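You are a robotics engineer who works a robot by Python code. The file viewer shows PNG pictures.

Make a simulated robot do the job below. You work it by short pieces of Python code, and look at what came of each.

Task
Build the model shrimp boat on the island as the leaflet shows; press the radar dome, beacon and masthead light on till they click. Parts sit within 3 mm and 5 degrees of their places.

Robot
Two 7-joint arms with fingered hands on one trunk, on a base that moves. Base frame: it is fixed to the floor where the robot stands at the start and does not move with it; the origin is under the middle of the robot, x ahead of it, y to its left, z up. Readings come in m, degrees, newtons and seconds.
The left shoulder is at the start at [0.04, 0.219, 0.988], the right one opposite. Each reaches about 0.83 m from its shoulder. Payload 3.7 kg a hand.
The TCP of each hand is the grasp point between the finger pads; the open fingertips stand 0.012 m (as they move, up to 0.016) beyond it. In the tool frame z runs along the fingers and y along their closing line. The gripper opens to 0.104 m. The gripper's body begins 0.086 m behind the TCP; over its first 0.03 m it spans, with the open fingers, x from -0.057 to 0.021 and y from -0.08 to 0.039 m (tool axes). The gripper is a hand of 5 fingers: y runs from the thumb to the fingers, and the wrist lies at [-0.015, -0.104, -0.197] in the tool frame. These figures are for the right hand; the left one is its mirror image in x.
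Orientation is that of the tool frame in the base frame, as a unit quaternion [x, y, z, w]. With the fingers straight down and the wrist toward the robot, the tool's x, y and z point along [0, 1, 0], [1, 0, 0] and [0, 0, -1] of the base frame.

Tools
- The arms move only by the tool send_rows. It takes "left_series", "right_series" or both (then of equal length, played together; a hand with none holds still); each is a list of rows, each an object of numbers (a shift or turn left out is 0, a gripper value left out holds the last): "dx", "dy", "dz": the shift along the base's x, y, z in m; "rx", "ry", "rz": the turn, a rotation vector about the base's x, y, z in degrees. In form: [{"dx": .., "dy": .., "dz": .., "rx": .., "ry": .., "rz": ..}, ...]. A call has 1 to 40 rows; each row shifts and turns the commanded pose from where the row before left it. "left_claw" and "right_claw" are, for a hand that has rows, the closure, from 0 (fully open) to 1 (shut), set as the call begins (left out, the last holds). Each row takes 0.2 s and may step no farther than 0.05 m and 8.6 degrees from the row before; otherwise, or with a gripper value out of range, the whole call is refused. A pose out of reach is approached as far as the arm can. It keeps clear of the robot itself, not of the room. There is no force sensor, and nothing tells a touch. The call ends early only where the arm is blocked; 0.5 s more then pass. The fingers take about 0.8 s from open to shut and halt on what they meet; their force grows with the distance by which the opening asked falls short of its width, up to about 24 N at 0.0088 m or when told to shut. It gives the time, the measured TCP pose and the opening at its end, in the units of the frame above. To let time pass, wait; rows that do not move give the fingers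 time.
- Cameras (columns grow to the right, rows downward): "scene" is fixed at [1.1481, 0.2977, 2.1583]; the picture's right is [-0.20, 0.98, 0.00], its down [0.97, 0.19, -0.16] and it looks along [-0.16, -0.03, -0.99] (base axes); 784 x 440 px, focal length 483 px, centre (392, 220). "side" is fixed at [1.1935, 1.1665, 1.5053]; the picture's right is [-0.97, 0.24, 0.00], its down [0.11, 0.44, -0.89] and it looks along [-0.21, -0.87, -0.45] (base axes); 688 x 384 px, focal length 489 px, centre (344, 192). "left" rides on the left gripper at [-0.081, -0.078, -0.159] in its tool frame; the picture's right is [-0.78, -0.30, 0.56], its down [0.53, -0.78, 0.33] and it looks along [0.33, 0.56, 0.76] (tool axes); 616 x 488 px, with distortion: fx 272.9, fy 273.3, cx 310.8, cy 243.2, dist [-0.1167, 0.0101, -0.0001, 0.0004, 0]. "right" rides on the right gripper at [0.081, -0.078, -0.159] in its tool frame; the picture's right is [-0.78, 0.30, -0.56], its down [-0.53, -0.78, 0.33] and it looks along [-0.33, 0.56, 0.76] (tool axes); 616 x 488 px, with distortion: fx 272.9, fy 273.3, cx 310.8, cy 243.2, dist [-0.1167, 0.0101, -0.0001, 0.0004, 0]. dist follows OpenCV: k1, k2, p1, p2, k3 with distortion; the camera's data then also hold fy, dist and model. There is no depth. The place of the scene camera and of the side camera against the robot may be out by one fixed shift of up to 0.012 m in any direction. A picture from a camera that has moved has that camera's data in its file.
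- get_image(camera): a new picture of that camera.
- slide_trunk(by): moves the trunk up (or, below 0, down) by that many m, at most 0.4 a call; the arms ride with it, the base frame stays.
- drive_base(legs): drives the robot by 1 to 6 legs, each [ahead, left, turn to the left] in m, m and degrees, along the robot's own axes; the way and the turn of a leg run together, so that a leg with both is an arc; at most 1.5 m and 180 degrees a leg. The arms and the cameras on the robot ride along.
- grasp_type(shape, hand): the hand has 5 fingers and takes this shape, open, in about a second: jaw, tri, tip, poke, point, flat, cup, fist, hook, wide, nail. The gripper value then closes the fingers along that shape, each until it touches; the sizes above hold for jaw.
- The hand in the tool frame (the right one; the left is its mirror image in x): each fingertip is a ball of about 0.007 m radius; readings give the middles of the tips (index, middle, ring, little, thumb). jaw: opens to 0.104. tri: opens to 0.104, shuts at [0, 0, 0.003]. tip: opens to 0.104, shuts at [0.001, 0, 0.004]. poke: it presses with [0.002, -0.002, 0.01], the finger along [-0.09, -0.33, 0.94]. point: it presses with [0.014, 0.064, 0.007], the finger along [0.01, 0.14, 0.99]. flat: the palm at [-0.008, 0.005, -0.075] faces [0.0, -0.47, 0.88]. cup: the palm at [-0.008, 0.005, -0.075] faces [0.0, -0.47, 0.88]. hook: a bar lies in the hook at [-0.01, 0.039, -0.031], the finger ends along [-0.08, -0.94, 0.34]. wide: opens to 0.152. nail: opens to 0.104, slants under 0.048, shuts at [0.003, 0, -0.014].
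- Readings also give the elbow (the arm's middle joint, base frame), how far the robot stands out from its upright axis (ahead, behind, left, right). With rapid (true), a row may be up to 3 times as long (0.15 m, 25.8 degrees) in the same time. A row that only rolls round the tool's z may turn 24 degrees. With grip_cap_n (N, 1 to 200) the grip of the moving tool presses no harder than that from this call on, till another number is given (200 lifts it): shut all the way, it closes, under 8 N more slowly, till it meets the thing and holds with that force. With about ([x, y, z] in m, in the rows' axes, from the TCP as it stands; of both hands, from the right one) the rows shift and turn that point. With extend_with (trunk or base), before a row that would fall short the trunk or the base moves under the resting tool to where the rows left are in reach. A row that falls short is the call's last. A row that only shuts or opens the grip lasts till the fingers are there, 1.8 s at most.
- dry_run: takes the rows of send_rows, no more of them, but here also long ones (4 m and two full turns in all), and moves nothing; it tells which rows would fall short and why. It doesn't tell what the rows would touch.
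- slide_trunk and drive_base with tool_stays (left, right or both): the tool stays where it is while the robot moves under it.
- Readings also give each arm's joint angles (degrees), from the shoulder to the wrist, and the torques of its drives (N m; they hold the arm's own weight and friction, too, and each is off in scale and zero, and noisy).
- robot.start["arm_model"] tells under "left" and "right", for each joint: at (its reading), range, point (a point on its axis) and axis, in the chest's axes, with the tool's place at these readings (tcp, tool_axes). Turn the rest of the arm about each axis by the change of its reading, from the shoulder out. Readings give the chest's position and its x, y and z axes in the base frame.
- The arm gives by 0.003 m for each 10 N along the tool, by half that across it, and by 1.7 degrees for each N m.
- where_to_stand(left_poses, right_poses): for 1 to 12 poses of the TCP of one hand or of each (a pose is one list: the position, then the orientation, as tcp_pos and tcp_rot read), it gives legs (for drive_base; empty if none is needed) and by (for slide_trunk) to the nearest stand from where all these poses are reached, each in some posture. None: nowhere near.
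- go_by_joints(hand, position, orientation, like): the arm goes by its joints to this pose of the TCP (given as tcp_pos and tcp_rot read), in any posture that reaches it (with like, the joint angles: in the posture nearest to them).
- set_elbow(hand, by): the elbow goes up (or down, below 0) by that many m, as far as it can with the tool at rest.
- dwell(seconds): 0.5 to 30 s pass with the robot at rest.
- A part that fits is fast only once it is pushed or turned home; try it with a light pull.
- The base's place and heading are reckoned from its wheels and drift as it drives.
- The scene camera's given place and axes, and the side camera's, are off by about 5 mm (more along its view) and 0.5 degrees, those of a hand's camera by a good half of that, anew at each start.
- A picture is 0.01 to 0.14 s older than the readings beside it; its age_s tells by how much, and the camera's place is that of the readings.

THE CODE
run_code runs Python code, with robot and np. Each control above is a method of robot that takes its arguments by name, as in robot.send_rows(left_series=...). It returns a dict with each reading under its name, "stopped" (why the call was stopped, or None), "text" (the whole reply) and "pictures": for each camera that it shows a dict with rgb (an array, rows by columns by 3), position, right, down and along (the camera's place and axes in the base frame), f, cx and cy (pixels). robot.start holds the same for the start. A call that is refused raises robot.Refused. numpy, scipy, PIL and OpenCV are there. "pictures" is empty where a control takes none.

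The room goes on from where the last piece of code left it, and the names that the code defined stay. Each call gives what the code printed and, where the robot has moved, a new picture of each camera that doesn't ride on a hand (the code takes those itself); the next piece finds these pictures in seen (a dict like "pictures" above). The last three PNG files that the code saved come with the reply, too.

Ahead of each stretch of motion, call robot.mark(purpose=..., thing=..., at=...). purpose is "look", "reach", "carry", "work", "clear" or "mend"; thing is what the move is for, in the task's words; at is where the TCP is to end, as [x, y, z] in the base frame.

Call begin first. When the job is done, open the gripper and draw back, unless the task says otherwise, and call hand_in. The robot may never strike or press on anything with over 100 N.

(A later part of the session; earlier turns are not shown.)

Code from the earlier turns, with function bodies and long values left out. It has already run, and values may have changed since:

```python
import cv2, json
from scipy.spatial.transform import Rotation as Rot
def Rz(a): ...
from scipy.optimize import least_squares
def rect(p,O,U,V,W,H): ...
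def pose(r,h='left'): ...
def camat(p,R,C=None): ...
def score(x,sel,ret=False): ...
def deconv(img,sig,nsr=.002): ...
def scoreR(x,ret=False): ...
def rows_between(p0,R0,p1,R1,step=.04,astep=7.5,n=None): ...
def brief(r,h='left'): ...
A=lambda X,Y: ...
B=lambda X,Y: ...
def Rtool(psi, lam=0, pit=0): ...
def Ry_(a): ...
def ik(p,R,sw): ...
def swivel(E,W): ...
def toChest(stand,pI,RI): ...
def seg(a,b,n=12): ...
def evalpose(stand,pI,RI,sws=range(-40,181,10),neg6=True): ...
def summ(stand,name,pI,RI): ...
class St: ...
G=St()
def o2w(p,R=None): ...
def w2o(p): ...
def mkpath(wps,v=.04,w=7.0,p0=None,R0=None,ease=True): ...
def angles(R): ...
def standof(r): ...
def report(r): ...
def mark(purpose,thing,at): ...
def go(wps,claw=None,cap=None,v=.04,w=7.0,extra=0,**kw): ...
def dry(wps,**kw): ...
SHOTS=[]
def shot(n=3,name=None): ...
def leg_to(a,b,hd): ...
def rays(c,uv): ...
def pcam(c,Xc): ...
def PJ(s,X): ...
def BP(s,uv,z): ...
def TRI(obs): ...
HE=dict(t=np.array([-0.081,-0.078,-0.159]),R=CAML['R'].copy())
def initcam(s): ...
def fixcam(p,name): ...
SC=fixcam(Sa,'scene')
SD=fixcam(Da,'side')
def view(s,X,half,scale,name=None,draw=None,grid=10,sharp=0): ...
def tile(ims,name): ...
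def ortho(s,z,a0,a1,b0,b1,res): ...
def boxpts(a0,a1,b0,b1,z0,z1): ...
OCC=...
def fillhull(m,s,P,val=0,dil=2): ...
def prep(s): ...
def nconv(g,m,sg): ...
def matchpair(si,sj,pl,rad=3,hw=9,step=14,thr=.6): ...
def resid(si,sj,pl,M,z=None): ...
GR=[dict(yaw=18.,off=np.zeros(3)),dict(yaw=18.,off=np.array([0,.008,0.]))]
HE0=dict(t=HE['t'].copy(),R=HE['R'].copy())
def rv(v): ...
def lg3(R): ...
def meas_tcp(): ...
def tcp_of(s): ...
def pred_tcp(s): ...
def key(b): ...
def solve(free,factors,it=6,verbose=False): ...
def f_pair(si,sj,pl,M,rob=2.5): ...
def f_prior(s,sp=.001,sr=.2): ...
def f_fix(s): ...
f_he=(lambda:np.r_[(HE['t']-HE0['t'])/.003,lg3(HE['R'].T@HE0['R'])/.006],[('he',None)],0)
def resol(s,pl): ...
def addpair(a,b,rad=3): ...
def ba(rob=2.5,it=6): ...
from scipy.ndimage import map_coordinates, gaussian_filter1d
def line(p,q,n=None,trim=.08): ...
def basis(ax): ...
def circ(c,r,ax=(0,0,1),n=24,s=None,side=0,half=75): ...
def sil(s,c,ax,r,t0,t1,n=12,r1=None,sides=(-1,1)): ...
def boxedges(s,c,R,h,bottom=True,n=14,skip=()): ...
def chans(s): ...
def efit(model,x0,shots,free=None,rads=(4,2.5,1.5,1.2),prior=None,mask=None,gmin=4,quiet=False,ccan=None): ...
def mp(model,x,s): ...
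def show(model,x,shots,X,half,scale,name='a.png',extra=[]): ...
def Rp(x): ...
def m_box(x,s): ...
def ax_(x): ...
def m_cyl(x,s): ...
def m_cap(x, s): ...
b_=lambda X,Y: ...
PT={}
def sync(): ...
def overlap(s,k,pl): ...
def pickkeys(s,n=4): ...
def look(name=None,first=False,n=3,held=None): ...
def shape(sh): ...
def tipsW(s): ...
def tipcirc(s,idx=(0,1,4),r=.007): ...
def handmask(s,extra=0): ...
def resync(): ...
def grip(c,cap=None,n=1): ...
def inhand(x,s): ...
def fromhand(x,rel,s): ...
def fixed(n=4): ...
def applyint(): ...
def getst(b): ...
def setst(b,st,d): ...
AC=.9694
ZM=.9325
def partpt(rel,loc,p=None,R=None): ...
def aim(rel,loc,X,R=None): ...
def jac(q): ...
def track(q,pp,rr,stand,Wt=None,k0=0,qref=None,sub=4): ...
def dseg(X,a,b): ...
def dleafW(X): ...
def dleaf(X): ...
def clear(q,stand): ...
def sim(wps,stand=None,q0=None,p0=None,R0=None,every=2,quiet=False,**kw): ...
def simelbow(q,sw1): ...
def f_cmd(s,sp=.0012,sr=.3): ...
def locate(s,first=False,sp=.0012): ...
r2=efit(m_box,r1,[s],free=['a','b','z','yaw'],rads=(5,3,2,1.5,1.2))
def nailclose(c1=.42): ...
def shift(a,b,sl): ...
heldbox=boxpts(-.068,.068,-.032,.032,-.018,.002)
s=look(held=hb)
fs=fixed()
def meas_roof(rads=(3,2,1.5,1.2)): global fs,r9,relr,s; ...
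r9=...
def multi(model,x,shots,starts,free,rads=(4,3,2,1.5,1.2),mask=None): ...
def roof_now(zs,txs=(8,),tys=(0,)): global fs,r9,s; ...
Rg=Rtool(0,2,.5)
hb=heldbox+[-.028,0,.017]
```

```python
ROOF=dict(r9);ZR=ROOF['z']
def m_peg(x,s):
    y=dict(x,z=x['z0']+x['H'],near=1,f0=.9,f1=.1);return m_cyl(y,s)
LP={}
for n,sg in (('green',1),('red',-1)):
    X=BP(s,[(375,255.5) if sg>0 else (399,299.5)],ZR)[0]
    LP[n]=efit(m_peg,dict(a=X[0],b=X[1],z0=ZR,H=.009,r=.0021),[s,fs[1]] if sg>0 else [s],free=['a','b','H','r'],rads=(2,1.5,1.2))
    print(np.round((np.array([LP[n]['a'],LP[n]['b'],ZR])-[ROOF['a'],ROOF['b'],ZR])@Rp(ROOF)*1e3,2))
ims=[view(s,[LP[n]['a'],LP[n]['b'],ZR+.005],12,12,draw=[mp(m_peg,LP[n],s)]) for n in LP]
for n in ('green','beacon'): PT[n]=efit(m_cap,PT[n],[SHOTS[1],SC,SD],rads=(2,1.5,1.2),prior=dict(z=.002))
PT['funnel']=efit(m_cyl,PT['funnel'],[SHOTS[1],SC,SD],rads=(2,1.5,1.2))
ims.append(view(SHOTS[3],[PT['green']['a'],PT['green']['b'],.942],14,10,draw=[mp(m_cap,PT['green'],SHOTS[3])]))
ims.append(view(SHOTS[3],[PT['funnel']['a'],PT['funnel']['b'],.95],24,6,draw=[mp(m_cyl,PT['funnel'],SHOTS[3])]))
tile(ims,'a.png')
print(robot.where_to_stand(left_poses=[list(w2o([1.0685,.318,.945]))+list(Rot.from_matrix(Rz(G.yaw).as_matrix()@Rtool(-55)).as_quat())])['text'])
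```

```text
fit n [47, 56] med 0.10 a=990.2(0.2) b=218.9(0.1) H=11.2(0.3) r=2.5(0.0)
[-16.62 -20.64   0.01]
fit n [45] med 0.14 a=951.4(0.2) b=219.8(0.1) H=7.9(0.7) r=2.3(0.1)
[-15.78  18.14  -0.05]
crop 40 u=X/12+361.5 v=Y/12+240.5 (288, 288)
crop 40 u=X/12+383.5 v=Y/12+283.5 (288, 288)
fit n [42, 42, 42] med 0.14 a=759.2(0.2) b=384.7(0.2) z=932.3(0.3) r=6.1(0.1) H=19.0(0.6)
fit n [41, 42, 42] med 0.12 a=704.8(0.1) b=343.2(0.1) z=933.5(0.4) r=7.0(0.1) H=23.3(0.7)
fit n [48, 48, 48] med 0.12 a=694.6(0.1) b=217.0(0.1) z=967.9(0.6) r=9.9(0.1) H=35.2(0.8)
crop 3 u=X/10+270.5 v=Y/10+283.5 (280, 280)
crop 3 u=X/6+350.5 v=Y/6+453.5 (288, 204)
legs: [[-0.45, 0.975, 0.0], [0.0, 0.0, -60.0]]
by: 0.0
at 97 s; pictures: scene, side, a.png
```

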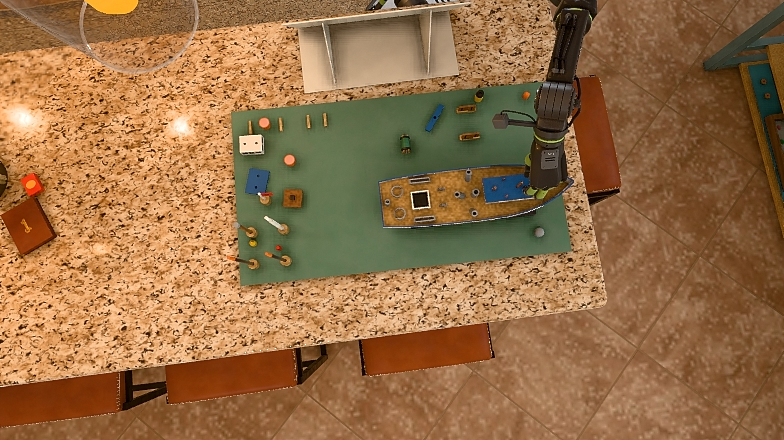

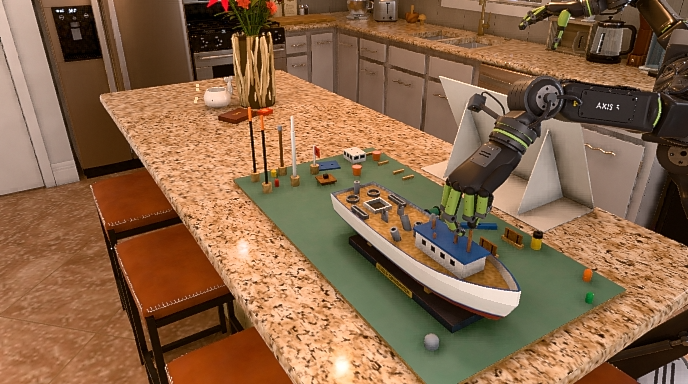

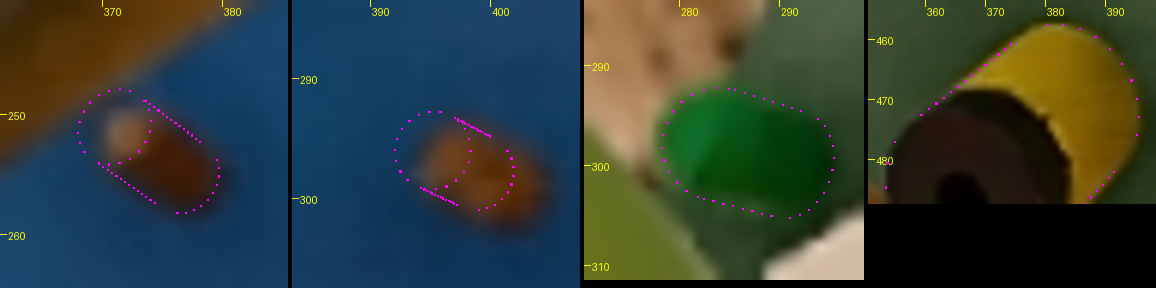

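```python
from scipy.spatial import ConvexHull
AN=np.arange(40)*2*np.pi/40;CS=np.stack([np.cos(AN),np.sin(AN),0*AN],1)
def revpts(prof,x):
    P=np.vstack([CS*r_+[0,0,h] for r_,h in prof(x)]);return np.array([x['a'],x['b'],x['z']])+P@Rp(x).T
def hull2(s,P):
    u=PJ(s,P);h=ConvexHull(u);return u[h.vertices],h.equations
def outline(s,P,step=.9):
    V,eq=hull2(s,P);V=np.vstack([V,V[:1]]);d=np.r_[0,np.cumsum(np.linalg.norm(np.diff(V,axis=0),axis=1))];t=np.arange(0,d[-1],step)
    u=np.stack([np.interp(t,d,V[:,0]),np.interp(t,d,V[:,1])],1);k=(u@eq[:,:2].T+eq[:,2]).argmax(1);return u,eq[k,:2]
def sfit(pts,x0,shots,free,fg=None,rads=(3,2,1.2,1),prior=None,mask=None,quiet=False,sig=.22,xp=None):
    x=dict(x0);xp=xp or x0
    for rad in rads:
        obs=[]
        for s in shots:
            P=pts(x,s);u,nr=outline(s,P);H,W=s['rgb'].shape[:2];ok=(u[:,0]>3)&(u[:,0]<W-4)&(u[:,1]>3)&(u[:,1]<H-4)
            m=(mask or {}).get(s['id'],s.get('em'))
            if m is not None: ok&=m[np.clip(u[:,1]+.5,0,H-1).astype(int),np.clip(u[:,0]+.5,0,W-1).astype(int)]>0
            o=np.arange(-rad-2,rad+2.01,.25);Q=u[:,None]+o[None,:,None]*nr[:,None]
            pr=np.stack([map_coordinates(c,[Q[...,1],Q[...,0]],order=3,mode='nearest') for c in chans(s)],-1)
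            gr=np.linalg.norm(gaussian_filter1d(pr,1.5,axis=1,order=1,mode='nearest'),axis=-1)*4
            w=np.ones_like(gr)
            if fg is not None:
                c=pr.clip(0)+4;c/=np.linalg.norm(c,axis=-1,keepdims=True);f=np.exp(-(np.arccos((c@(np.array(fg,float)/np.linalg.norm(fg))).clip(-1,1))/sig)**2)
                w=(np.roll(f,6,1)-np.roll(f,-6,1)).clip(0,.4)/.4;w[w<.3]=0
            pk=np.zeros_like(gr,bool);pk[:,1:-1]=(gr[:,1:-1]>=gr[:,:-2])&(gr[:,1:-1]>gr[:,2:]);sc_=np.where(pk&(np.abs(o)<=rad),w*np.minimum(gr,40)**.7*np.exp(-.5*(o/rad)**2),0)
            i=np.clip(sc_.argmax(1),1,len(o)-2);ar=np.arange(len(i));g0,g1,g2=gr[ar,i-1],gr[ar,i],gr[ar,i+1]
            d=o[i]+.25*np.clip(.5*(g0-g2)/(g0-2*g1+g2-1e-9),-1,1);ok&=(sc_.max(1)>0)&(g1>3)
            obs.append((s,(u+d[:,None]*nr)[ok],np.minimum(g1[ok]/15,1)**.5*(1 if 'dist' in s else .7)))
        def res(v):
            y=dict(x);y.update(zip(free,v/1000));out=[]
            for s,q,w in obs:
                _,eq=hull2(s,pts(y,s));out.append((q@eq[:,:2].T+eq[:,2]).max(1)*w if len(q) else [])
            out.append([.45*(y[k]-xp[k])/(prior or {}).get(k,.2 if k in('tx','ty','yaw') else .02) for k in free]);return np.concatenate(out)
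        v0=np.array([x[k] for k in free])*1000
        def jf(v): r0=res(v);return np.stack([(res(v+e*(2 if k in('tx','ty','yaw') else .02))-r0)/(2 if k in('tx','ty','yaw') else .02) for e,k in zip(np.eye(len(v)),free)],1)
        npr=len(free);fsq=max(.3,rad*.25)**2
        def loss(z):
            r_=np.array([fsq*np.log1p(z/fsq),1/(1+z/fsq),-1/fsq/(1+z/fsq)**2]);r_[:,-npr:]=[z[-npr:],np.ones(npr),np.zeros(npr)];return r_
        o=least_squares(res,v0,jac=jf,loss=loss,max_nfev=20);x.update(zip(free,map(float,o.x/1000)))
    sd_=np.sqrt(np.diag(np.linalg.pinv(o.jac.T@o.jac)))*.45
    for s,q,w in obs: s['edges']=q
    if not quiet: print('sfit n',[len(ob[1]) for ob in obs],'med %.2f'%np.median(np.abs(o.fun)),' '.join(('%s=%.2f°(%.2f)'%(k,np.degrees(x[k]),np.degrees(e/1000)) if k in('yaw','tx','ty') else '%s=%.1f(%.1f)'%(k,x[k]*1000,e)) for k,e in zip(free,sd_)))
    return x
def sview(pts,x,s,half,scale,c=None,extra=[]):
    P=pts(x,s);return view(s,P.mean(0) if c is None else c,half,scale,draw=[outline(s,P,1.2)[0],s.get('edges',np.zeros((0,2))).reshape(-1,2)]+extra)
def p_peg(x,s=None): return revpts(lambda x:[(x['r'],0),(x['r'],x['H']-x['c']*1.5),(x['r']-x['c'],x['H'])],x)
def p_cap(x,s=None): return revpts(lambda x:[(x['r'],0)]+[(x['r']*np.cos(t),x['H']-x['d']+x['d']*np.sin(t)) for t in np.radians([0,20,40,60,80])],x)
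def p_cyl(x,s=None): return revpts(lambda x:[(x['r'],0),(x.get('r2',x['r']),x['H'])],x)
ims=[]
for n,sg in (('green',1),('red',-1)):
    X=BP(s,[(377,255.5) if sg>0 else (400.5,299.3)],ZR)[0]
    LP[n]=sfit(p_peg,dict(a=X[0],b=X[1],z=ZR,H=.009,r=.0024,c=.0005),[s]+([fs[1]] if sg>0 else []),['a','b','H','r'],fg=(100,50,20),sig=.4,mask={40:None})
    print(np.round((np.array([LP[n]['a'],LP[n]['b'],ZR])-[ROOF['a'],ROOF['b'],ZR])@Rp(ROOF)*1e3,2));ims.append(sview(p_peg,LP[n],s,10,12))
# the same pegs as seen while the roof lay on the mat
k=SHOTS[12];rk=efit(m_box,r2,[k],free=['a','b','z','yaw'],rads=(1.5,1.2),quiet=True)
for uv in ((379,228),(407,281)):
    X=BP(k,[uv],rk['z'])[0];y=sfit(p_peg,dict(a=X[0],b=X[1],z=rk['z'],H=.009,r=.0024,c=.0005),[k],['a','b','H','r'],fg=(100,50,20),sig=.4);print(np.round((np.array([y['a'],y['b'],0])-[rk['a'],rk['b'],0])@Rp(rk)*1e3,2));ims.append(sview(p_peg,y,k,10,12))
PT['green']=sfit(p_cap,dict(PT['green'],d=.005,z=ZM),[SHOTS[1],SHOTS[3],SC,SD],['a','b','H','r','d'],fg=(10,100,20),sig=.3,mask={3:None})
ims+=[sview(p_cap,PT['green'],k,13,9) for k in (SHOTS[3],SD)]
tile(ims,'a.png')
```

```text
sfit n [33, 18] med 0.13 a=989.6(0.3) b=218.6(0.2) H=9.5(0.7) r=2.4(0.1)
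[-16.91 -20.03   0.01]
crop 40 u=X/12+363.5 v=Y/12+242.5 (240, 240)
sfit n [32] med 0.04 a=949.6(0.2) b=218.6(0.1) H=8.8(0.9) r=2.3(0.1)
[-16.98  19.93  -0.05]
crop 40 u=X/12+387.5 v=Y/12+286.5 (240, 240)
Traceback (most recent call last):
  File "code69", line 58, in <module>
    X=BP(k,[uv],rk['z'])[0];y=sfit(p_peg,dict(a=X[0],b=X[1],z=rk['z'],H=.009,r=.0024,c=.0005),[k],['a','b','H','r'],fg=(100,50,20),sig=.4);print(np.round((np.array([y['a'],y['b'],0])-[rk['a'],rk['b'],0])@Rp(rk)*1e3,2));ims.append(sview(p_peg,y,k,10,12))
                              ~~~~^^^^^^^^^^^^^^^^^^^^^^^^^^^^^^^^^^^^^^^^^^^^^^^^^^^^^^^^^^^^^^^^^^^^^^^^^^^^^^^^^^^^^^^^^^^^^^^^^^^^^^^^
  File "code69", line 40, in sfit
    o=least_squares(res,v0,jac=jf,loss=loss,max_nfev=20);x.update(zip(free,map(float,o.x/1000)))
  File "code69", line 33, in res
    _,eq=hull2(s,pts(y,s));out.append((q@eq[:,:2].T+eq[:,2]).max(1)*w if len(q) else [])
         ~~~~~^^^^^^^^^^^^
  File "code69", line 7, in hull2
    u=PJ(s,P);h=ConvexHull(u);return u[h.vertices],h.equations
                ~~~~~~~~~~^^^
ValueError: Points cannot contain NaN
at 97 s; pictures: none, as the robot has not moved
```

```python
PT['green']=sfit(p_cap,dict(PT['green'],d=.005,z=ZM),[SHOTS[1],SHOTS[3],SC,SD],['a','b','H','r','d'],fg=(10,100,20),sig=.3,mask={3:None})
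g=PT['green'];Rg=Rtool(0,0,1.5);pre=np.array([g['a']-.0024,g['b'],ZM+.045])
wp=[(G.p+[0,0,.03],None),([.87,.33,1.10],Rg),(pre+[.012,-.004,.04],Rg),(pre,Rg)]
sim(wp,quiet=True)
mark('reach','green side light',pre)
go(wp)
OCC['cab']=boxpts(AC-.03,AC+.03,.17,.302,1.0175,1.075)
s=look('left.png');s['em']=handmask(s)
g1=sfit(p_cap,g,[s],['a','b'],fg=(10,100,20),sig=.3)
g2=sfit(p_cap,g1,[s,SHOTS[1],SHOTS[3],SC,SD],['a','b','z','H','r','d'],fg=(10,100,20),sig=.3,mask={3:None})
tile([sview(p_cap,g2,s,16,12),sview(p_cap,g2,SHOTS[3],13,9),sview(p_cap,g2,SD,10,12)],'a.png')
```

```text
sfit n [32, 52, 21, 36] med 0.17 a=759.7(0.1) b=384.4(0.2) H=20.1(0.9) r=5.5(0.1) d=6.1(2.2)
rows 10 min clear [0.113 0.142 0.189 0.137] min margin [103.   8.  49.  34.  78.  42. 113.] max d 0.572 end q [ 67. 138. -98. 110.  62. -35.  59.] sw 62
t 100.0 stop None tcp [0.7569 0.3837 0.9777] [-0.08  0.14  1.74] err [-0.3 -0.7  0.2] w 0.0162 J [67.0, 138.8, -98.5, 110.6, 61.0, -34.2, 59.6] sw 62 d 0.381 leaf 0.189 stand [  0.086   0.187 -65.043   1.222]
shot 41 {'g': 44, 'd': 0} med 0.12 sd [0.39 0.63 0.31] TCP [0.7564 0.3848 0.978 ] [-0.19  0.1   1.63] vs cmd [-0.82  0.42  0.48] [ 0.1  -0.13 -0.18]
sfit n [54] med 0.23 a=759.6(0.2) b=384.1(0.1)
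sfit n [53, 33, 54, 22, 37] med 0.18 a=759.6(0.1) b=384.5(0.1) z=932.0(0.3) H=20.7(0.8) r=5.8(0.1) d=6.6(1.7)
crop 41 u=X/12+318.5 v=Y/12+284.5 (384, 384)
crop 3 u=X/9+269.5 v=Y/9+283.5 (234, 234)
crop side u=X/12+578.5 v=Y/12+283.5 (240, 240)
at 100 s; pictures: scene, side, left.png, a.png
```

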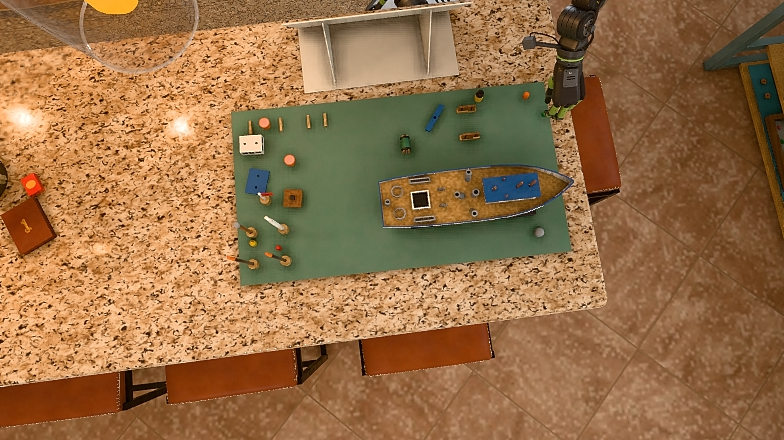

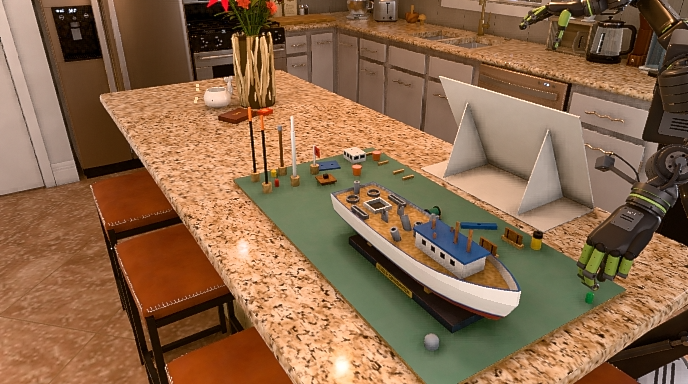

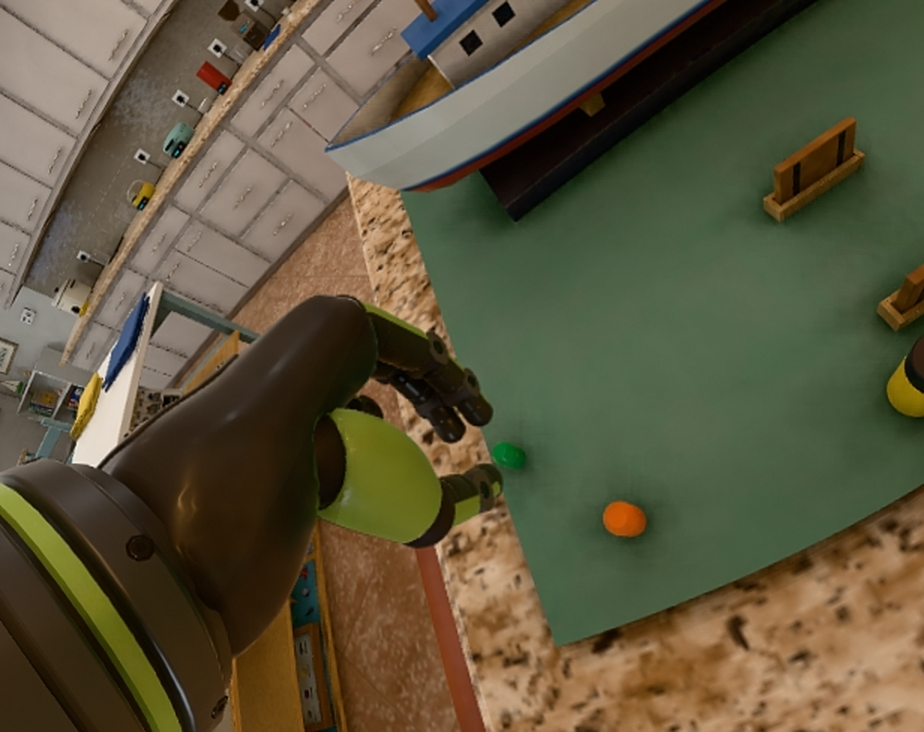

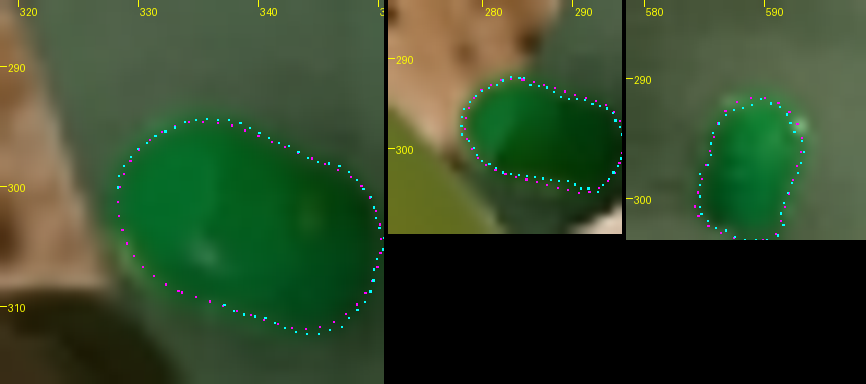

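```python
def fingermask(s,grow=0):
    """what the fingers and the hand hide (tri shape)"""
    m=handmask(s,grow)
    return m
g=dict(g2,tx=0,ty=0);PT['green']=g;ZM=.9322
tg=np.array([g['a']-.0024,g['b'],g['z']+.013])
mark('reach','green side light',tg)
go([(tg+[0,0,.015],Rg),(tg,Rg)],v=.012)
grip(1,3,n=5)
s=look();s['em']=handmask(s,-2);fs=fixed()
g3=sfit(p_cap,g,[s,fs[1]],['a','b'],fg=(10,100,20),sig=.3);print(inhand(g3,s)[0])
tile([sview(p_cap,g3,s,30,9,extra=[tipcirc(s,r=.006)]),sview(p_cap,g3,fs[1],20,12)],'a.png')
```

```text
t 101.3 stop None tcp [0.7592 0.3846 0.9446] [-0.15  0.14  1.74] err [ 2.   0.  -0.4] w 0.0162 J [71.2, 136.1, -104.6, 108.7, 54.0, -33.1, 63.9] sw 62 d 0.388 leaf 0.195 stand [  0.086   0.187 -65.044   1.222]
t 102.6 stop None tcp [0.7585 0.3852 0.9443] [-0.15  0.14  1.74] err [ 1.3  0.7 -0.7] w 0.0048 J [71.3, 136.2, -104.6, 108.9, 53.9, -33.2, 64.0] sw 62 d 0.388 leaf 0.194 stand [  0.086   0.187 -65.044   1.222]
tips [[-0.0091, 0.0098, 0.0039], [0.0083, 0.0091, 0.0038], [0.025, -0.0063, -0.06], [0.0363, -0.0073, -0.0664], [0.0001, -0.0101, 0.004]]
shot 42 {'g': 28, 'd': 0} med 0.08 sd [0.41 0.55 0.39] TCP [0.7584 0.384  0.945 ] [-0.16  0.1   1.7 ] vs cmd [ 1.18 -0.51  0.04] [ 0.1  -0.2  -0.16]
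sfit n [22, 0] med 0.21 a=759.9(0.3) b=383.7(0.2)
[-0.0004  0.0011  0.0131]
crop 42 u=X/9+281.5 v=Y/9+263.5 (540, 540)
crop side* u=X/12+568.5 v=Y/12+273.5 (480, 480)
at 103 s; pictures: scene, side, a.png
```

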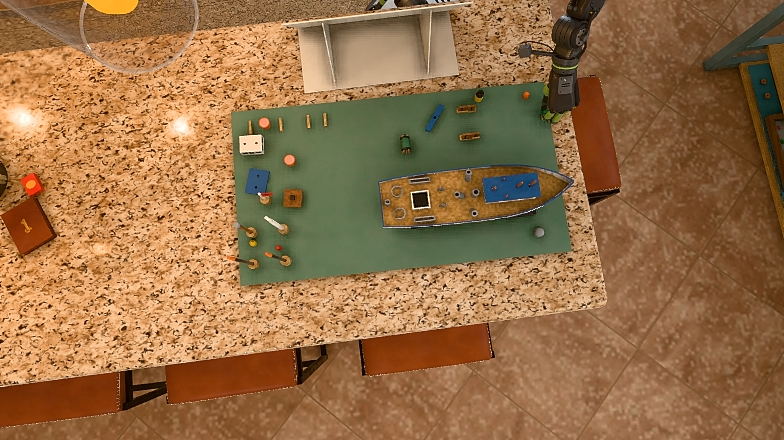

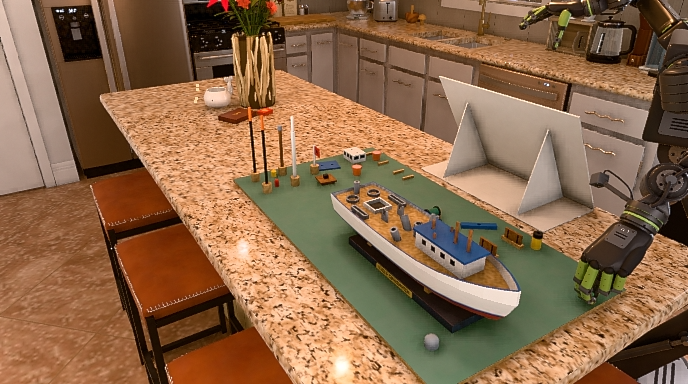

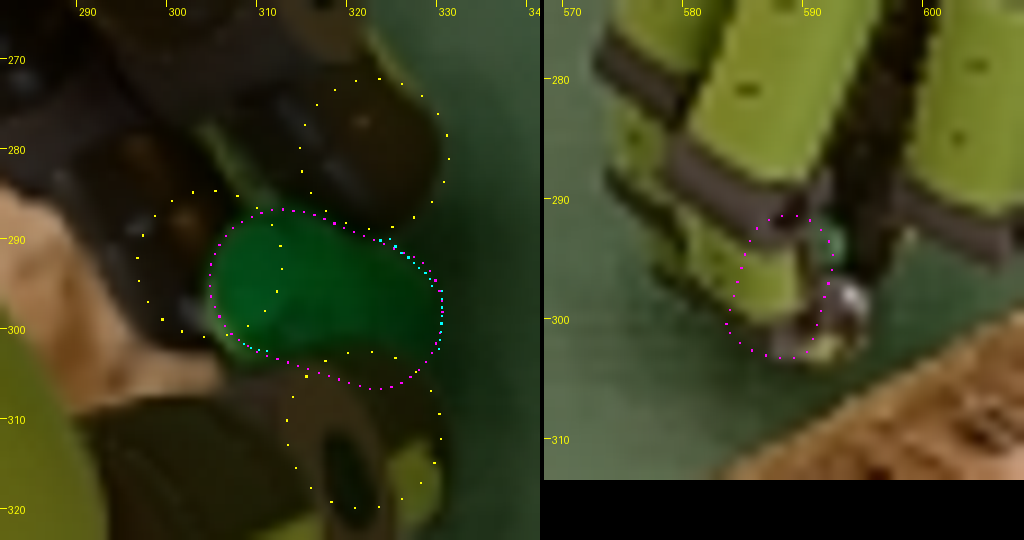

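```python
def thumbmask(s,grow=1.5):
    m=np.ones((488,616),np.uint8);T=tipsW(s);u=PJ(s,T)[4]
    cv2.line(m,(int(u[0]+.5),int(u[1]+.5)),(int(u[0]-22),int(u[1]+12)),0,int(2*(10+grow)))
    cv2.fillPoly(m,[np.array([(0,295),(66,300),(150,222),(220,190),(252,197),(250,250),(240,270),(272,290),(294,320),(295,360),(225,400),(150,488),(0,488)],np.int32)],0);return m
s['em']=thumbmask(s)
g3=sfit(p_cap,g3,[s],['a','b','tx','ty'],fg=(10,100,20),sig=.3,prior=dict(tx=.03,ty=.03),xp=g);relg=inhand(g3,s);print(relg[0]);s_grasp=s
im0=sview(p_cap,g3,s,(22,18),9,c=(318,297))
tg=aim(relg,[0,0,0],[LP['green']['a'],LP['green']['b'],ZR+.009+.008],Rg)
wp=[(G.p+[0,0,.03],None),([.81,.335,1.06],Rg),([.92,.225,1.125],Rg),(tg+[-.008,0,.03],Rg),(tg,Rg)]
sim(wp,quiet=True,v=.032)
mark('carry','green side light',tg)
go(wp,v=.032)
s=look();s['em']=thumbmask(s);fs=fixed()
def refit_held(pts,x,rel,s,fg,sig=.3,prior=None,others=[],**kw):
    x0=fromhand(x,rel,s);x0['yaw']=0
    return sfit(pts,x0,[s]+others,['a','b','z','tx','ty'],fg=fg,sig=sig,prior=prior or dict(a=.0006,b=.0006,z=.001,tx=.04,ty=.04),**kw)
g4=refit_held(p_cap,g3,relg,s,(10,100,20));print(inhand(g4,s)[0],G.last['left_fingertips'])
pgo=outline(s,p_peg(LP['green']),1.2)[0]
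tile([im0,sview(p_cap,g4,s,(32,24),9,c=(325,297),extra=[pgo]),sview(p_cap,g4,fs[1],18,12,extra=[outline(fs[1],p_peg(LP['green']),1.2)[0]])],'a.png')
```

```text
sfit n [56] med 0.21 a=759.6(0.3) b=383.8(0.2) tx=0.61°(0.97) ty=0.94°(1.19)
[-0.0002  0.0009  0.0131]
crop 42 u=X/9+295.5 v=Y/9+278.5 (396, 324)
rows 14 min clear [0.072 0.096 0.178 0.132] min margin [101.   9.  45.  34.  84.  38. 110.] max d 0.581 end q [ 53.  79. -19.  44.  46. -72.  21.] sw 125
t 106.7 stop None tcp [0.9873 0.2188 1.0851] [ 0.02 -0.16  1.53] err [-1.1  0.   0.9] w 0.0047 J [48.3, 81.3, -17.3, 46.7, 48.8, -71.9, 22.6] sw 121 d 0.576 leaf 0.083 stand [  0.086   0.187 -65.045   1.221]
shot 43 {'g': 356, 'd': 207} med 0.09 sd [0.05 0.05 0.07] TCP [0.9881 0.2189 1.0847] [ 0.09 -0.08  1.55] vs cmd [-0.27  0.08  0.52] [-0.08 -0.05  0.09]
sfit n [54] med 0.18 a=989.4(0.4) b=219.2(0.3) z=1072.3(0.7) tx=2.35°(1.00) ty=1.62°(1.22)
[0.0004 0.001  0.0124] [[-0.0091, 0.0098, 0.0039], [0.0083, 0.0091, 0.0038], [0.025, -0.0063, -0.06], [0.0363, -0.0073, -0.0664], [0.0001, -0.0101, 0.004]]
crop 43 u=X/9+292.5 v=Y/9+272.5 (576, 432)
crop side* u=X/12+416.5 v=Y/12+202.5 (432, 432)
at 107 s; pictures: scene, side, a.png
```

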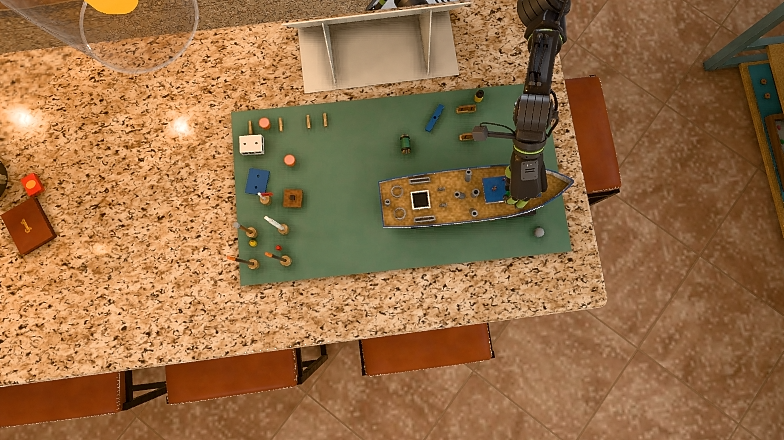

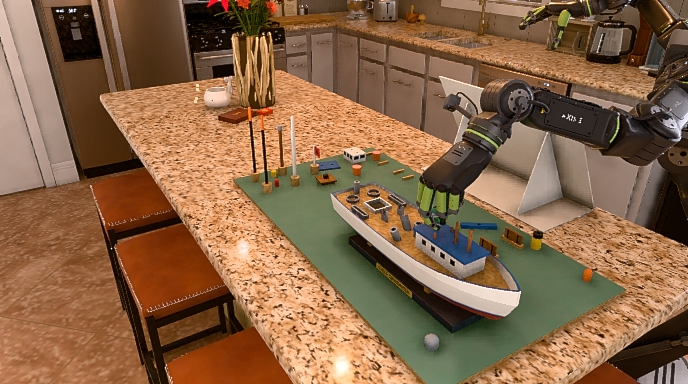

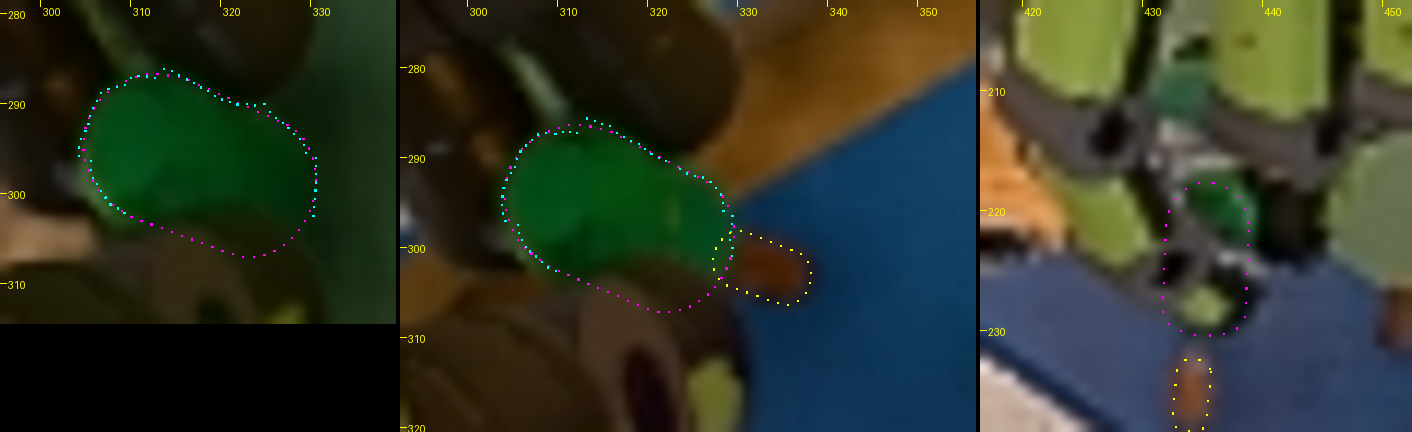

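```python
r2_=inhand(g4,s);relg=((relg[0]+r2_[0]*2)/3,r2_[1])
P_=np.array([LP['green']['a'],LP['green']['b'],ZR])
go([(aim(relg,[0,0,0],P_+[0,0,.012]),None),(aim(relg,[0,0,0],P_+[0,0,.0045]),None)],v=.0028)
s=look();s['em']=thumbmask(s)
g4=refit_held(p_cap,g3,relg,s,(10,100,20));print(inhand(g4,s)[0],G.last['left_fingertips'][:2],G.last['left_fingertips'][4])
sview(p_cap,g4,s,(30,22),8,c=(322,297),extra=[outline(s,p_peg(LP['green']),1.2)[0]]).save('a.png')
```

```text
t 108.2 stop None tcp [0.9886 0.2177 1.071 ] [ 0.18 -0.16  1.53] err [ 0.3 -0.7 -0.3] w 0.0047 J [43.8, 81.9, -17.0, 47.0, 51.5, -69.4, 24.0] sw 117 d 0.575 leaf 0.087 stand [  0.086   0.187 -65.042   1.221]
shot 44 {'g': 363, 'd': 247} med 0.08 sd [0.04 0.04 0.06] TCP [0.989  0.2182 1.0704] [ 0.1  -0.15  1.54] vs cmd [ 0.63 -0.19 -0.83] [-0.07  0.01  0.01]
sfit n [53] med 0.23 a=989.9(0.4) b=218.8(0.3) z=1058.1(0.7) tx=3.66°(1.02) ty=2.84°(1.29)
[0.0006 0.0006 0.0124] [[-0.0091, 0.0098, 0.0039], [0.0083, 0.0091, 0.0038]] [0.0001, -0.0101, 0.004]
crop 44 u=X/8+291.5 v=Y/8+274.5 (480, 352)
at 108 s; pictures: scene, side, a.png
```

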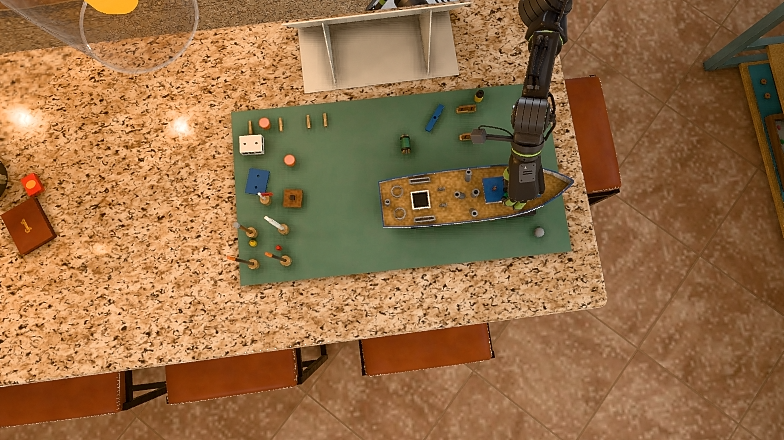

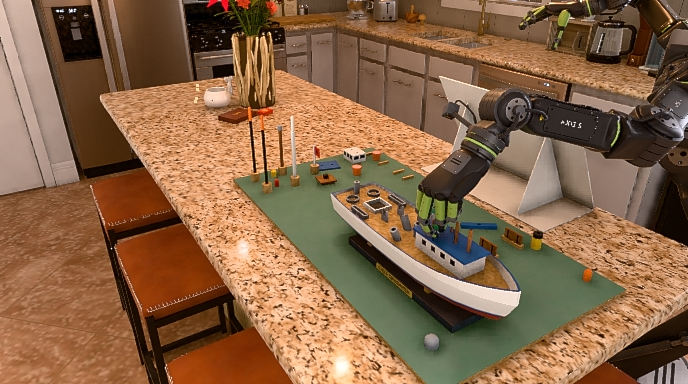

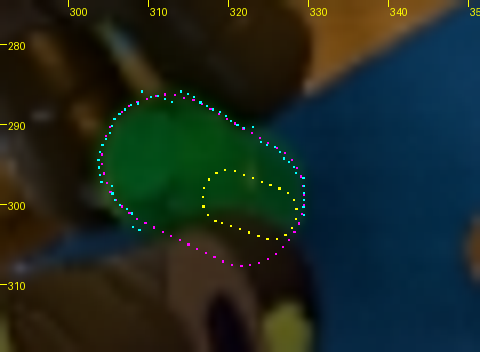

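```python
go([(G.p-[0,0,.0045],None)],v=.0023)
mark('clear','green side light',G.p+[0,0,.04])
grip(.82,200)
f=PT['funnel']=dict(a=.6946,b=.217,z=ZM,r=.0099,H=.0353,tx=0,ty=0)
Rf=Rtool(-100,0,1.2);pre=np.array([f['a'],f['b'],ZM+.07])-Rf[:,1]*[.0018,.0018,0]
go([(G.p+[0,0,.042],None)],v=.012)
s=look();gg=sfit(p_cap,dict(g3,a=P_[0],b=P_[1],z=ZR,tx=0,ty=0),[s]+fixed(),['a','b','z'],fg=(10,100,20),sig=.3,mask={s['id']:thumbmask(s)})
wp=[([.90,.225,1.12],Rtool(-25)),([.76,.23,1.07],Rtool(-80)),(pre,Rf)]
sim(wp,every=3);sim(wp+[(pre-[0,0,.04],None)],quiet=True)
sview(p_cap,gg,s,(50,35),5).save('a.png')
```

```text
t 109.0 stop None tcp [0.9879 0.2188 1.0664] [ 0.08 -0.13  1.37] err [-1.1  0.5  0.5] w 0.0047 J [43.0, 81.9, -17.0, 46.9, 51.9, -69.0, 24.2] sw 117 d 0.576 leaf 0.087 stand [  0.086   0.187 -65.044   1.221]
t 110.3 stop None tcp [0.9878 0.2187 1.0663] [ 0.08 -0.13  1.37] err [-1.2  0.5  0.4] w 0.018 J [43.0, 81.9, -17.0, 46.9, 51.9, -69.0, 24.2] sw 117 d 0.576 leaf 0.087 stand [  0.086   0.187 -65.044   1.221]
tips [[-0.0092, 0.0168, 0.003], [0.0078, 0.0158, 0.004], [0.0253, -0.0064, -0.056], [0.0364, -0.0085, -0.0615], [-0.0003, -0.0187, 0.0031]]
t 111.8 stop None tcp [0.9879 0.2181 1.1075] [ 0.08 -0.13  1.37] err [-1.1 -0.1 -0.4] w 0.018 J [58.1, 79.0, -17.9, 44.8, 42.3, -76.2, 18.9] sw 130 d 0.579 leaf 0.072 stand [  0.086   0.187 -65.044   1.221]
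shot 45 {'g': 363, 'd': 206} med 0.08 sd [0.06 0.05 0.07] TCP [0.9883 0.2187 1.1083] [ 0.09 -0.09  1.44] vs cmd [-0.71  0.49  0.32] [ 0.06  0.1  -0.01]
sfit n [65, 20, 38] med 0.29 a=990.0(0.2) b=218.4(0.2) z=1053.9(0.5)
2 [0.927 0.223 1.119] [ 38. 104. -39.  64.  90. -59.  17.] cl [0.154 0.178 0.252 0.238] sw 85 d 0.538
5 [0.868 0.227 1.117] [ 52. 114. -56.  76. 107. -55.  -5.] cl [0.184 0.199 0.233 0.174] sw 80 d 0.504
8 [0.82  0.229 1.102] [ 63. 117. -66.  82. 119. -58. -29.] cl [0.192 0.204 0.209 0.137] sw 82 d 0.487
11 [0.769 0.23  1.075] [ 71. 119. -75.  87. 126. -63. -50.] cl [0.196 0.198 0.173 0.122] sw 83 d 0.471
14 [0.706 0.221 1.016] [ 78. 121. -88.  95. 131. -64. -69.] cl [0.197 0.17  0.134 0.116] sw 80 d 0.442
15 [0.695 0.219 1.002] [ 79. 121. -91.  97. 132. -63. -72.] cl [0.197 0.164 0.13  0.117] sw 79 d 0.436
rows 16 min clear [0.084 0.11  0.13  0.116] min margin [ 91.  26.  56.  46.  32.  39. 100.] max d 0.574 end q [ 79. 121. -91.  97. 132. -63. -72.] sw 79
rows 17 min clear [0.084 0.11  0.126 0.11 ] min margin [89. 25. 48. 46. 32. 39. 95.] max d 0.574 end q [ 81. 120. -99.  95. 132. -58. -77.] sw 75
crop 45 u=X/5+289.5 v=Y/5+269.5 (500, 350)
at 112 s; pictures: scene, side, a.png
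```

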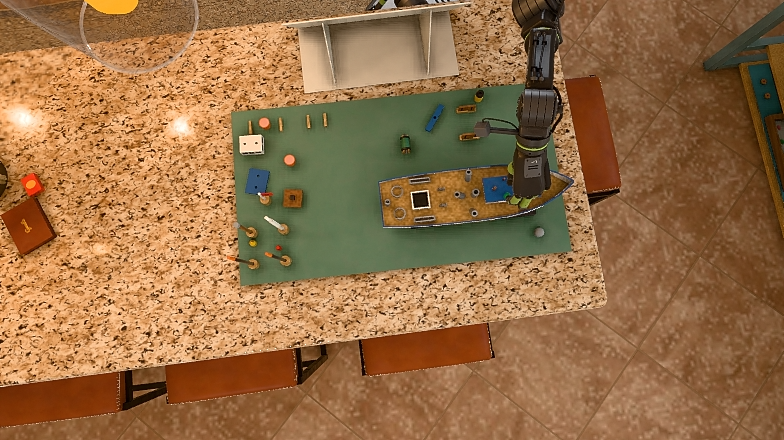

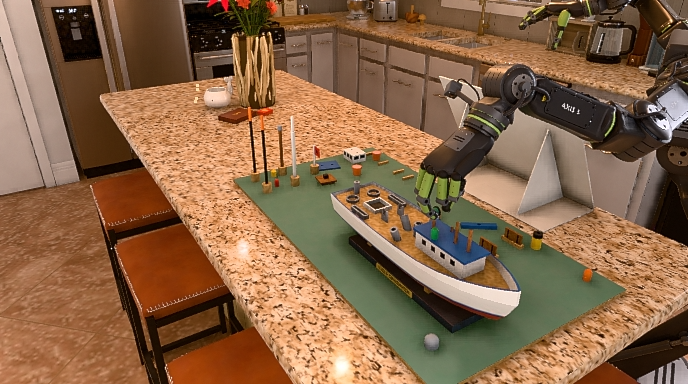

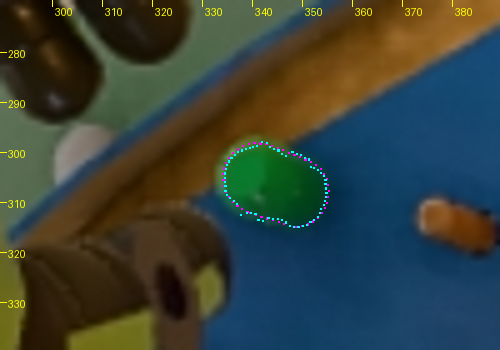

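```python
mark('reach','funnel',pre)
go(wp,claw=.72)
s=look('left.png');s['em']=thumbmask(s)
f=sfit(p_cyl,f,[s,SHOTS[1],SC,SD],['a','b','H','r'],fg=None,rads=(2,1.5,1.2))
f1=sfit(p_cyl,f,[s],['a','b'],fg=None,rads=(2,1.5,1.2))
def m_top(x,s): return [circ(np.array([x['a'],x['b'],x['z']])+Rp(x)[:,2]*x['H'],x['r'],Rp(x)[:,2],30)]
sview(p_cyl,f1,s,(45,35),7).save('a.png')
```

```text
t 115.4 stop None tcp [0.6942 0.2192 1.0029] [-99.96   0.16   1.04] err [-0.7  0.4  0.7] w 0.0267 J [80.2, 122.2, -90.5, 97.8, 130.1, -64.0, -71.1] sw 80 d 0.431 leaf 0.162 stand [  0.086   0.187 -65.043   1.218]
shot 46 {'g': 182, 'd': 0} med 0.09 sd [0.11 0.05 0.12] TCP [0.6926 0.2172 1.0027] [-99.91   0.11   1.14] vs cmd [-2.34 -1.52  0.47] [ 0.04 -0.12  0.09]
sfit n [110, 69, 40, 59] med 0.16 a=694.7(0.1) b=216.9(0.1) H=35.7(0.3) r=10.0(0.1)
sfit n [109] med 0.19 a=694.7(0.1) b=216.8(0.1)
crop 46 u=X/7+300.5 v=Y/7+274.5 (630, 490)
at 115 s; pictures: scene, side, left.png, a.png
```

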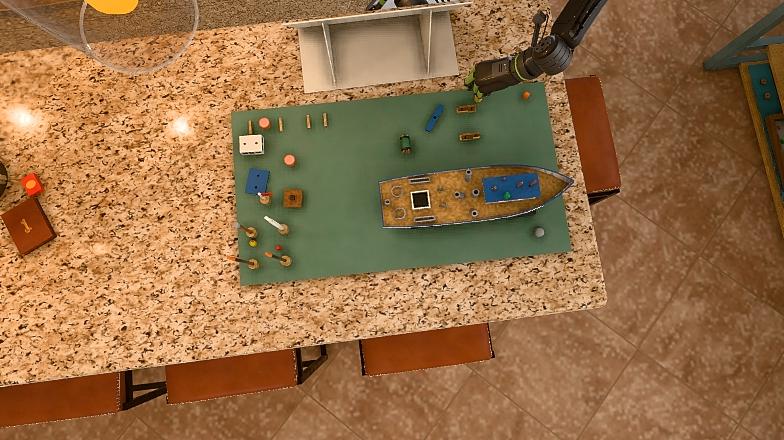

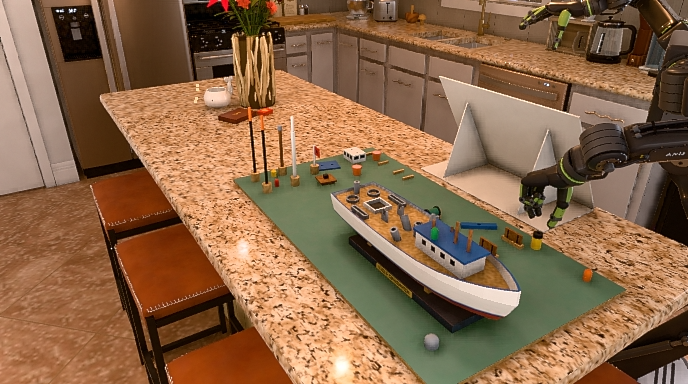

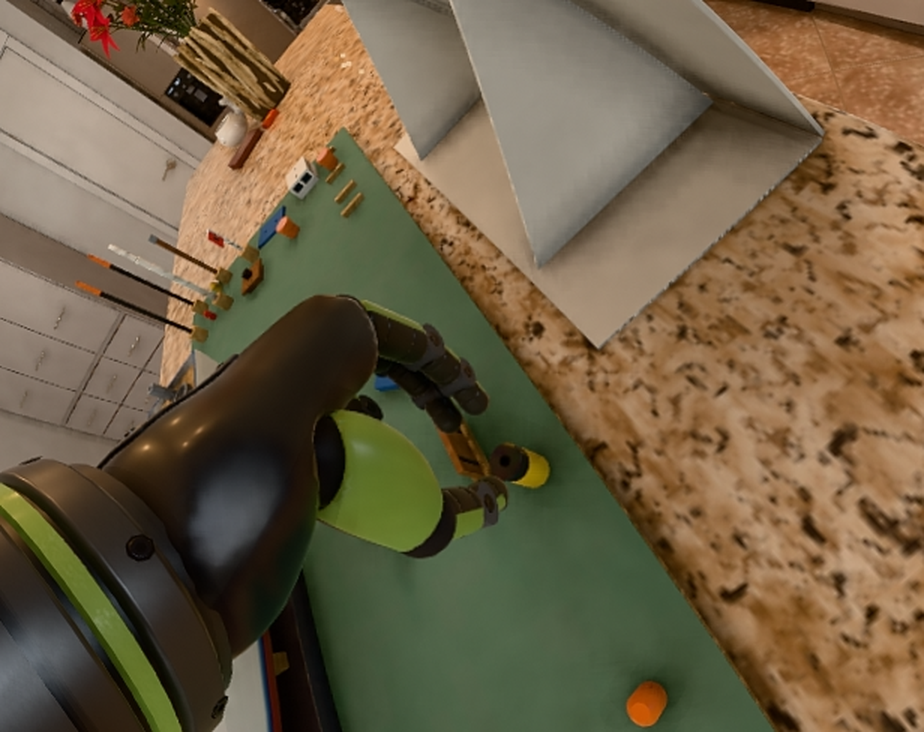

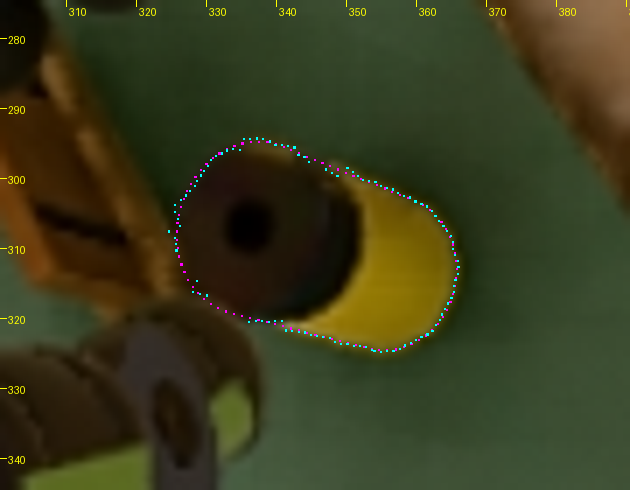

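```python
def refine_he():
    meas_tcp();good=[k for k in SHOTS if not k.get('bad') and k['id']!=31]
    # one weight per place, so that the many pictures at the hull do not rule
    F=[]
    for k in good:
        n=sum(np.linalg.norm(k['C']-o['C'])<.05 and np.abs(k['Rc']-o['Rc']).max()<.2 for o in good);w=max(1,n/2.5)**.5
        F.append(f_prior(k,.001*w,.2*w))
    cov,idx=solve([('he',None)]+[('grp',GR[g_]) for g_ in sorted({k['grp'] for k in good})],F+[f_he]);print('HE',HE['t'],np.sqrt(np.diag(cov)[:3]),np.degrees(lg3(HE0['R'].T@HE['R'])),[(round(g_['yaw'],2),g_['off']) for g_ in GR]);resync()
refine_he()
tg=np.array([f1['a'],f1['b'],ZM+.030])-Rf[:,1]*[.001,.001,0]
mark('reach','funnel',tg)
go([(tg+[0,0,.02],Rf),(tg,Rf)],v=.012)
grip(1,4,n=5)
s=look();s['em']=thumbmask(s)
def m_fun(x,s):
    R=Rp(x);c=np.array([x['a'],x['b'],x['z']]);top=c+R[:,2]*x['H']
    return [circ(top,.0031,R[:,2],16),circ(top,x['r'],R[:,2],30),circ(c,x['r'],R[:,2],24,s,1,70),circ(c+R[:,2]*x['hb'],x['r'],R[:,2],24,s,1,65)]+sil(s,c,R[:,2],x['r'],.002,x['hb'],10)
f1['hb']=.026
f1=efit(m_fun,f1,[SHOTS[-2]],free=['a','b','hb','H','r'],rads=(3,2,1.5,1.2),gmin=2)
f2=efit(m_fun,f1,[s],free=['a','b','tx','ty'],rads=(3,2,1.5,1.2),gmin=2,prior=dict(tx=.02,ty=.02));relf=inhand(f2,s);print(relf[0])
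view(s,(322,297),(45,35),7,'a.png',draw=[mp(m_fun,f2,s),tipcirc(s,r=.006)])
```

```text
HE [-0.0823 -0.0756 -0.1598] [0.0006 0.0006 0.0004] [ 0.024  -0.079  -0.2107] [(np.float64(17.91), array([-0.0004, -0.0009,  0.    ])), (np.float64(17.54), array([0.0022, 0.0029, 0.    ]))]
t 117.4 stop None tcp [0.6959 0.219  0.9612] [-99.97   0.05   1.04] err [ 1.   1.2 -1. ] w 0.0267 J [81.9, 120.2, -98.4, 96.0, 130.8, -59.1, -75.6] sw 76 d 0.438 leaf 0.163 stand [  0.085   0.185 -64.937   1.218]
t 119.0 stop None tcp [0.6959 0.219  0.9612] [-99.97   0.05   1.04] err [ 1.   1.2 -1. ] w 0.0129 J [81.9, 120.2, -98.4, 96.0, 130.8, -59.1, -75.6] sw 76 d 0.438 leaf 0.163 stand [  0.085   0.185 -64.937   1.218]
tips [[-0.0087, 0.0137, 0.0045], [0.0083, 0.0126, 0.0039], [0.0252, -0.0072, -0.0603], [0.0355, -0.0064, -0.0665], [-0.0002, -0.0141, 0.0029]]
shot 47 {'g': 369, 'd': 0} med 0.05 sd [0.07 0.03 0.05] TCP [0.6957 0.2178 0.9615] [-99.91   0.1    1.05] vs cmd [ 0.84  0.06 -0.67] [ 0.13 -0.13  0.09]
fit n [84] med 0.13 a=694.8(0.1) b=216.5(0.2) hb=26.7(0.4) H=35.5(0.4) r=10.1(0.1)
fit n [71] med 0.21 a=695.2(0.2) b=216.6(0.2) tx=-0.94°(0.36) ty=-0.49°(0.35)
[-0.0003  0.0007  0.0293]
crop 47 u=X/7+276.5 v=Y/7+261.5 (630, 490)
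at 119 s; pictures: scene, side, a.png
```

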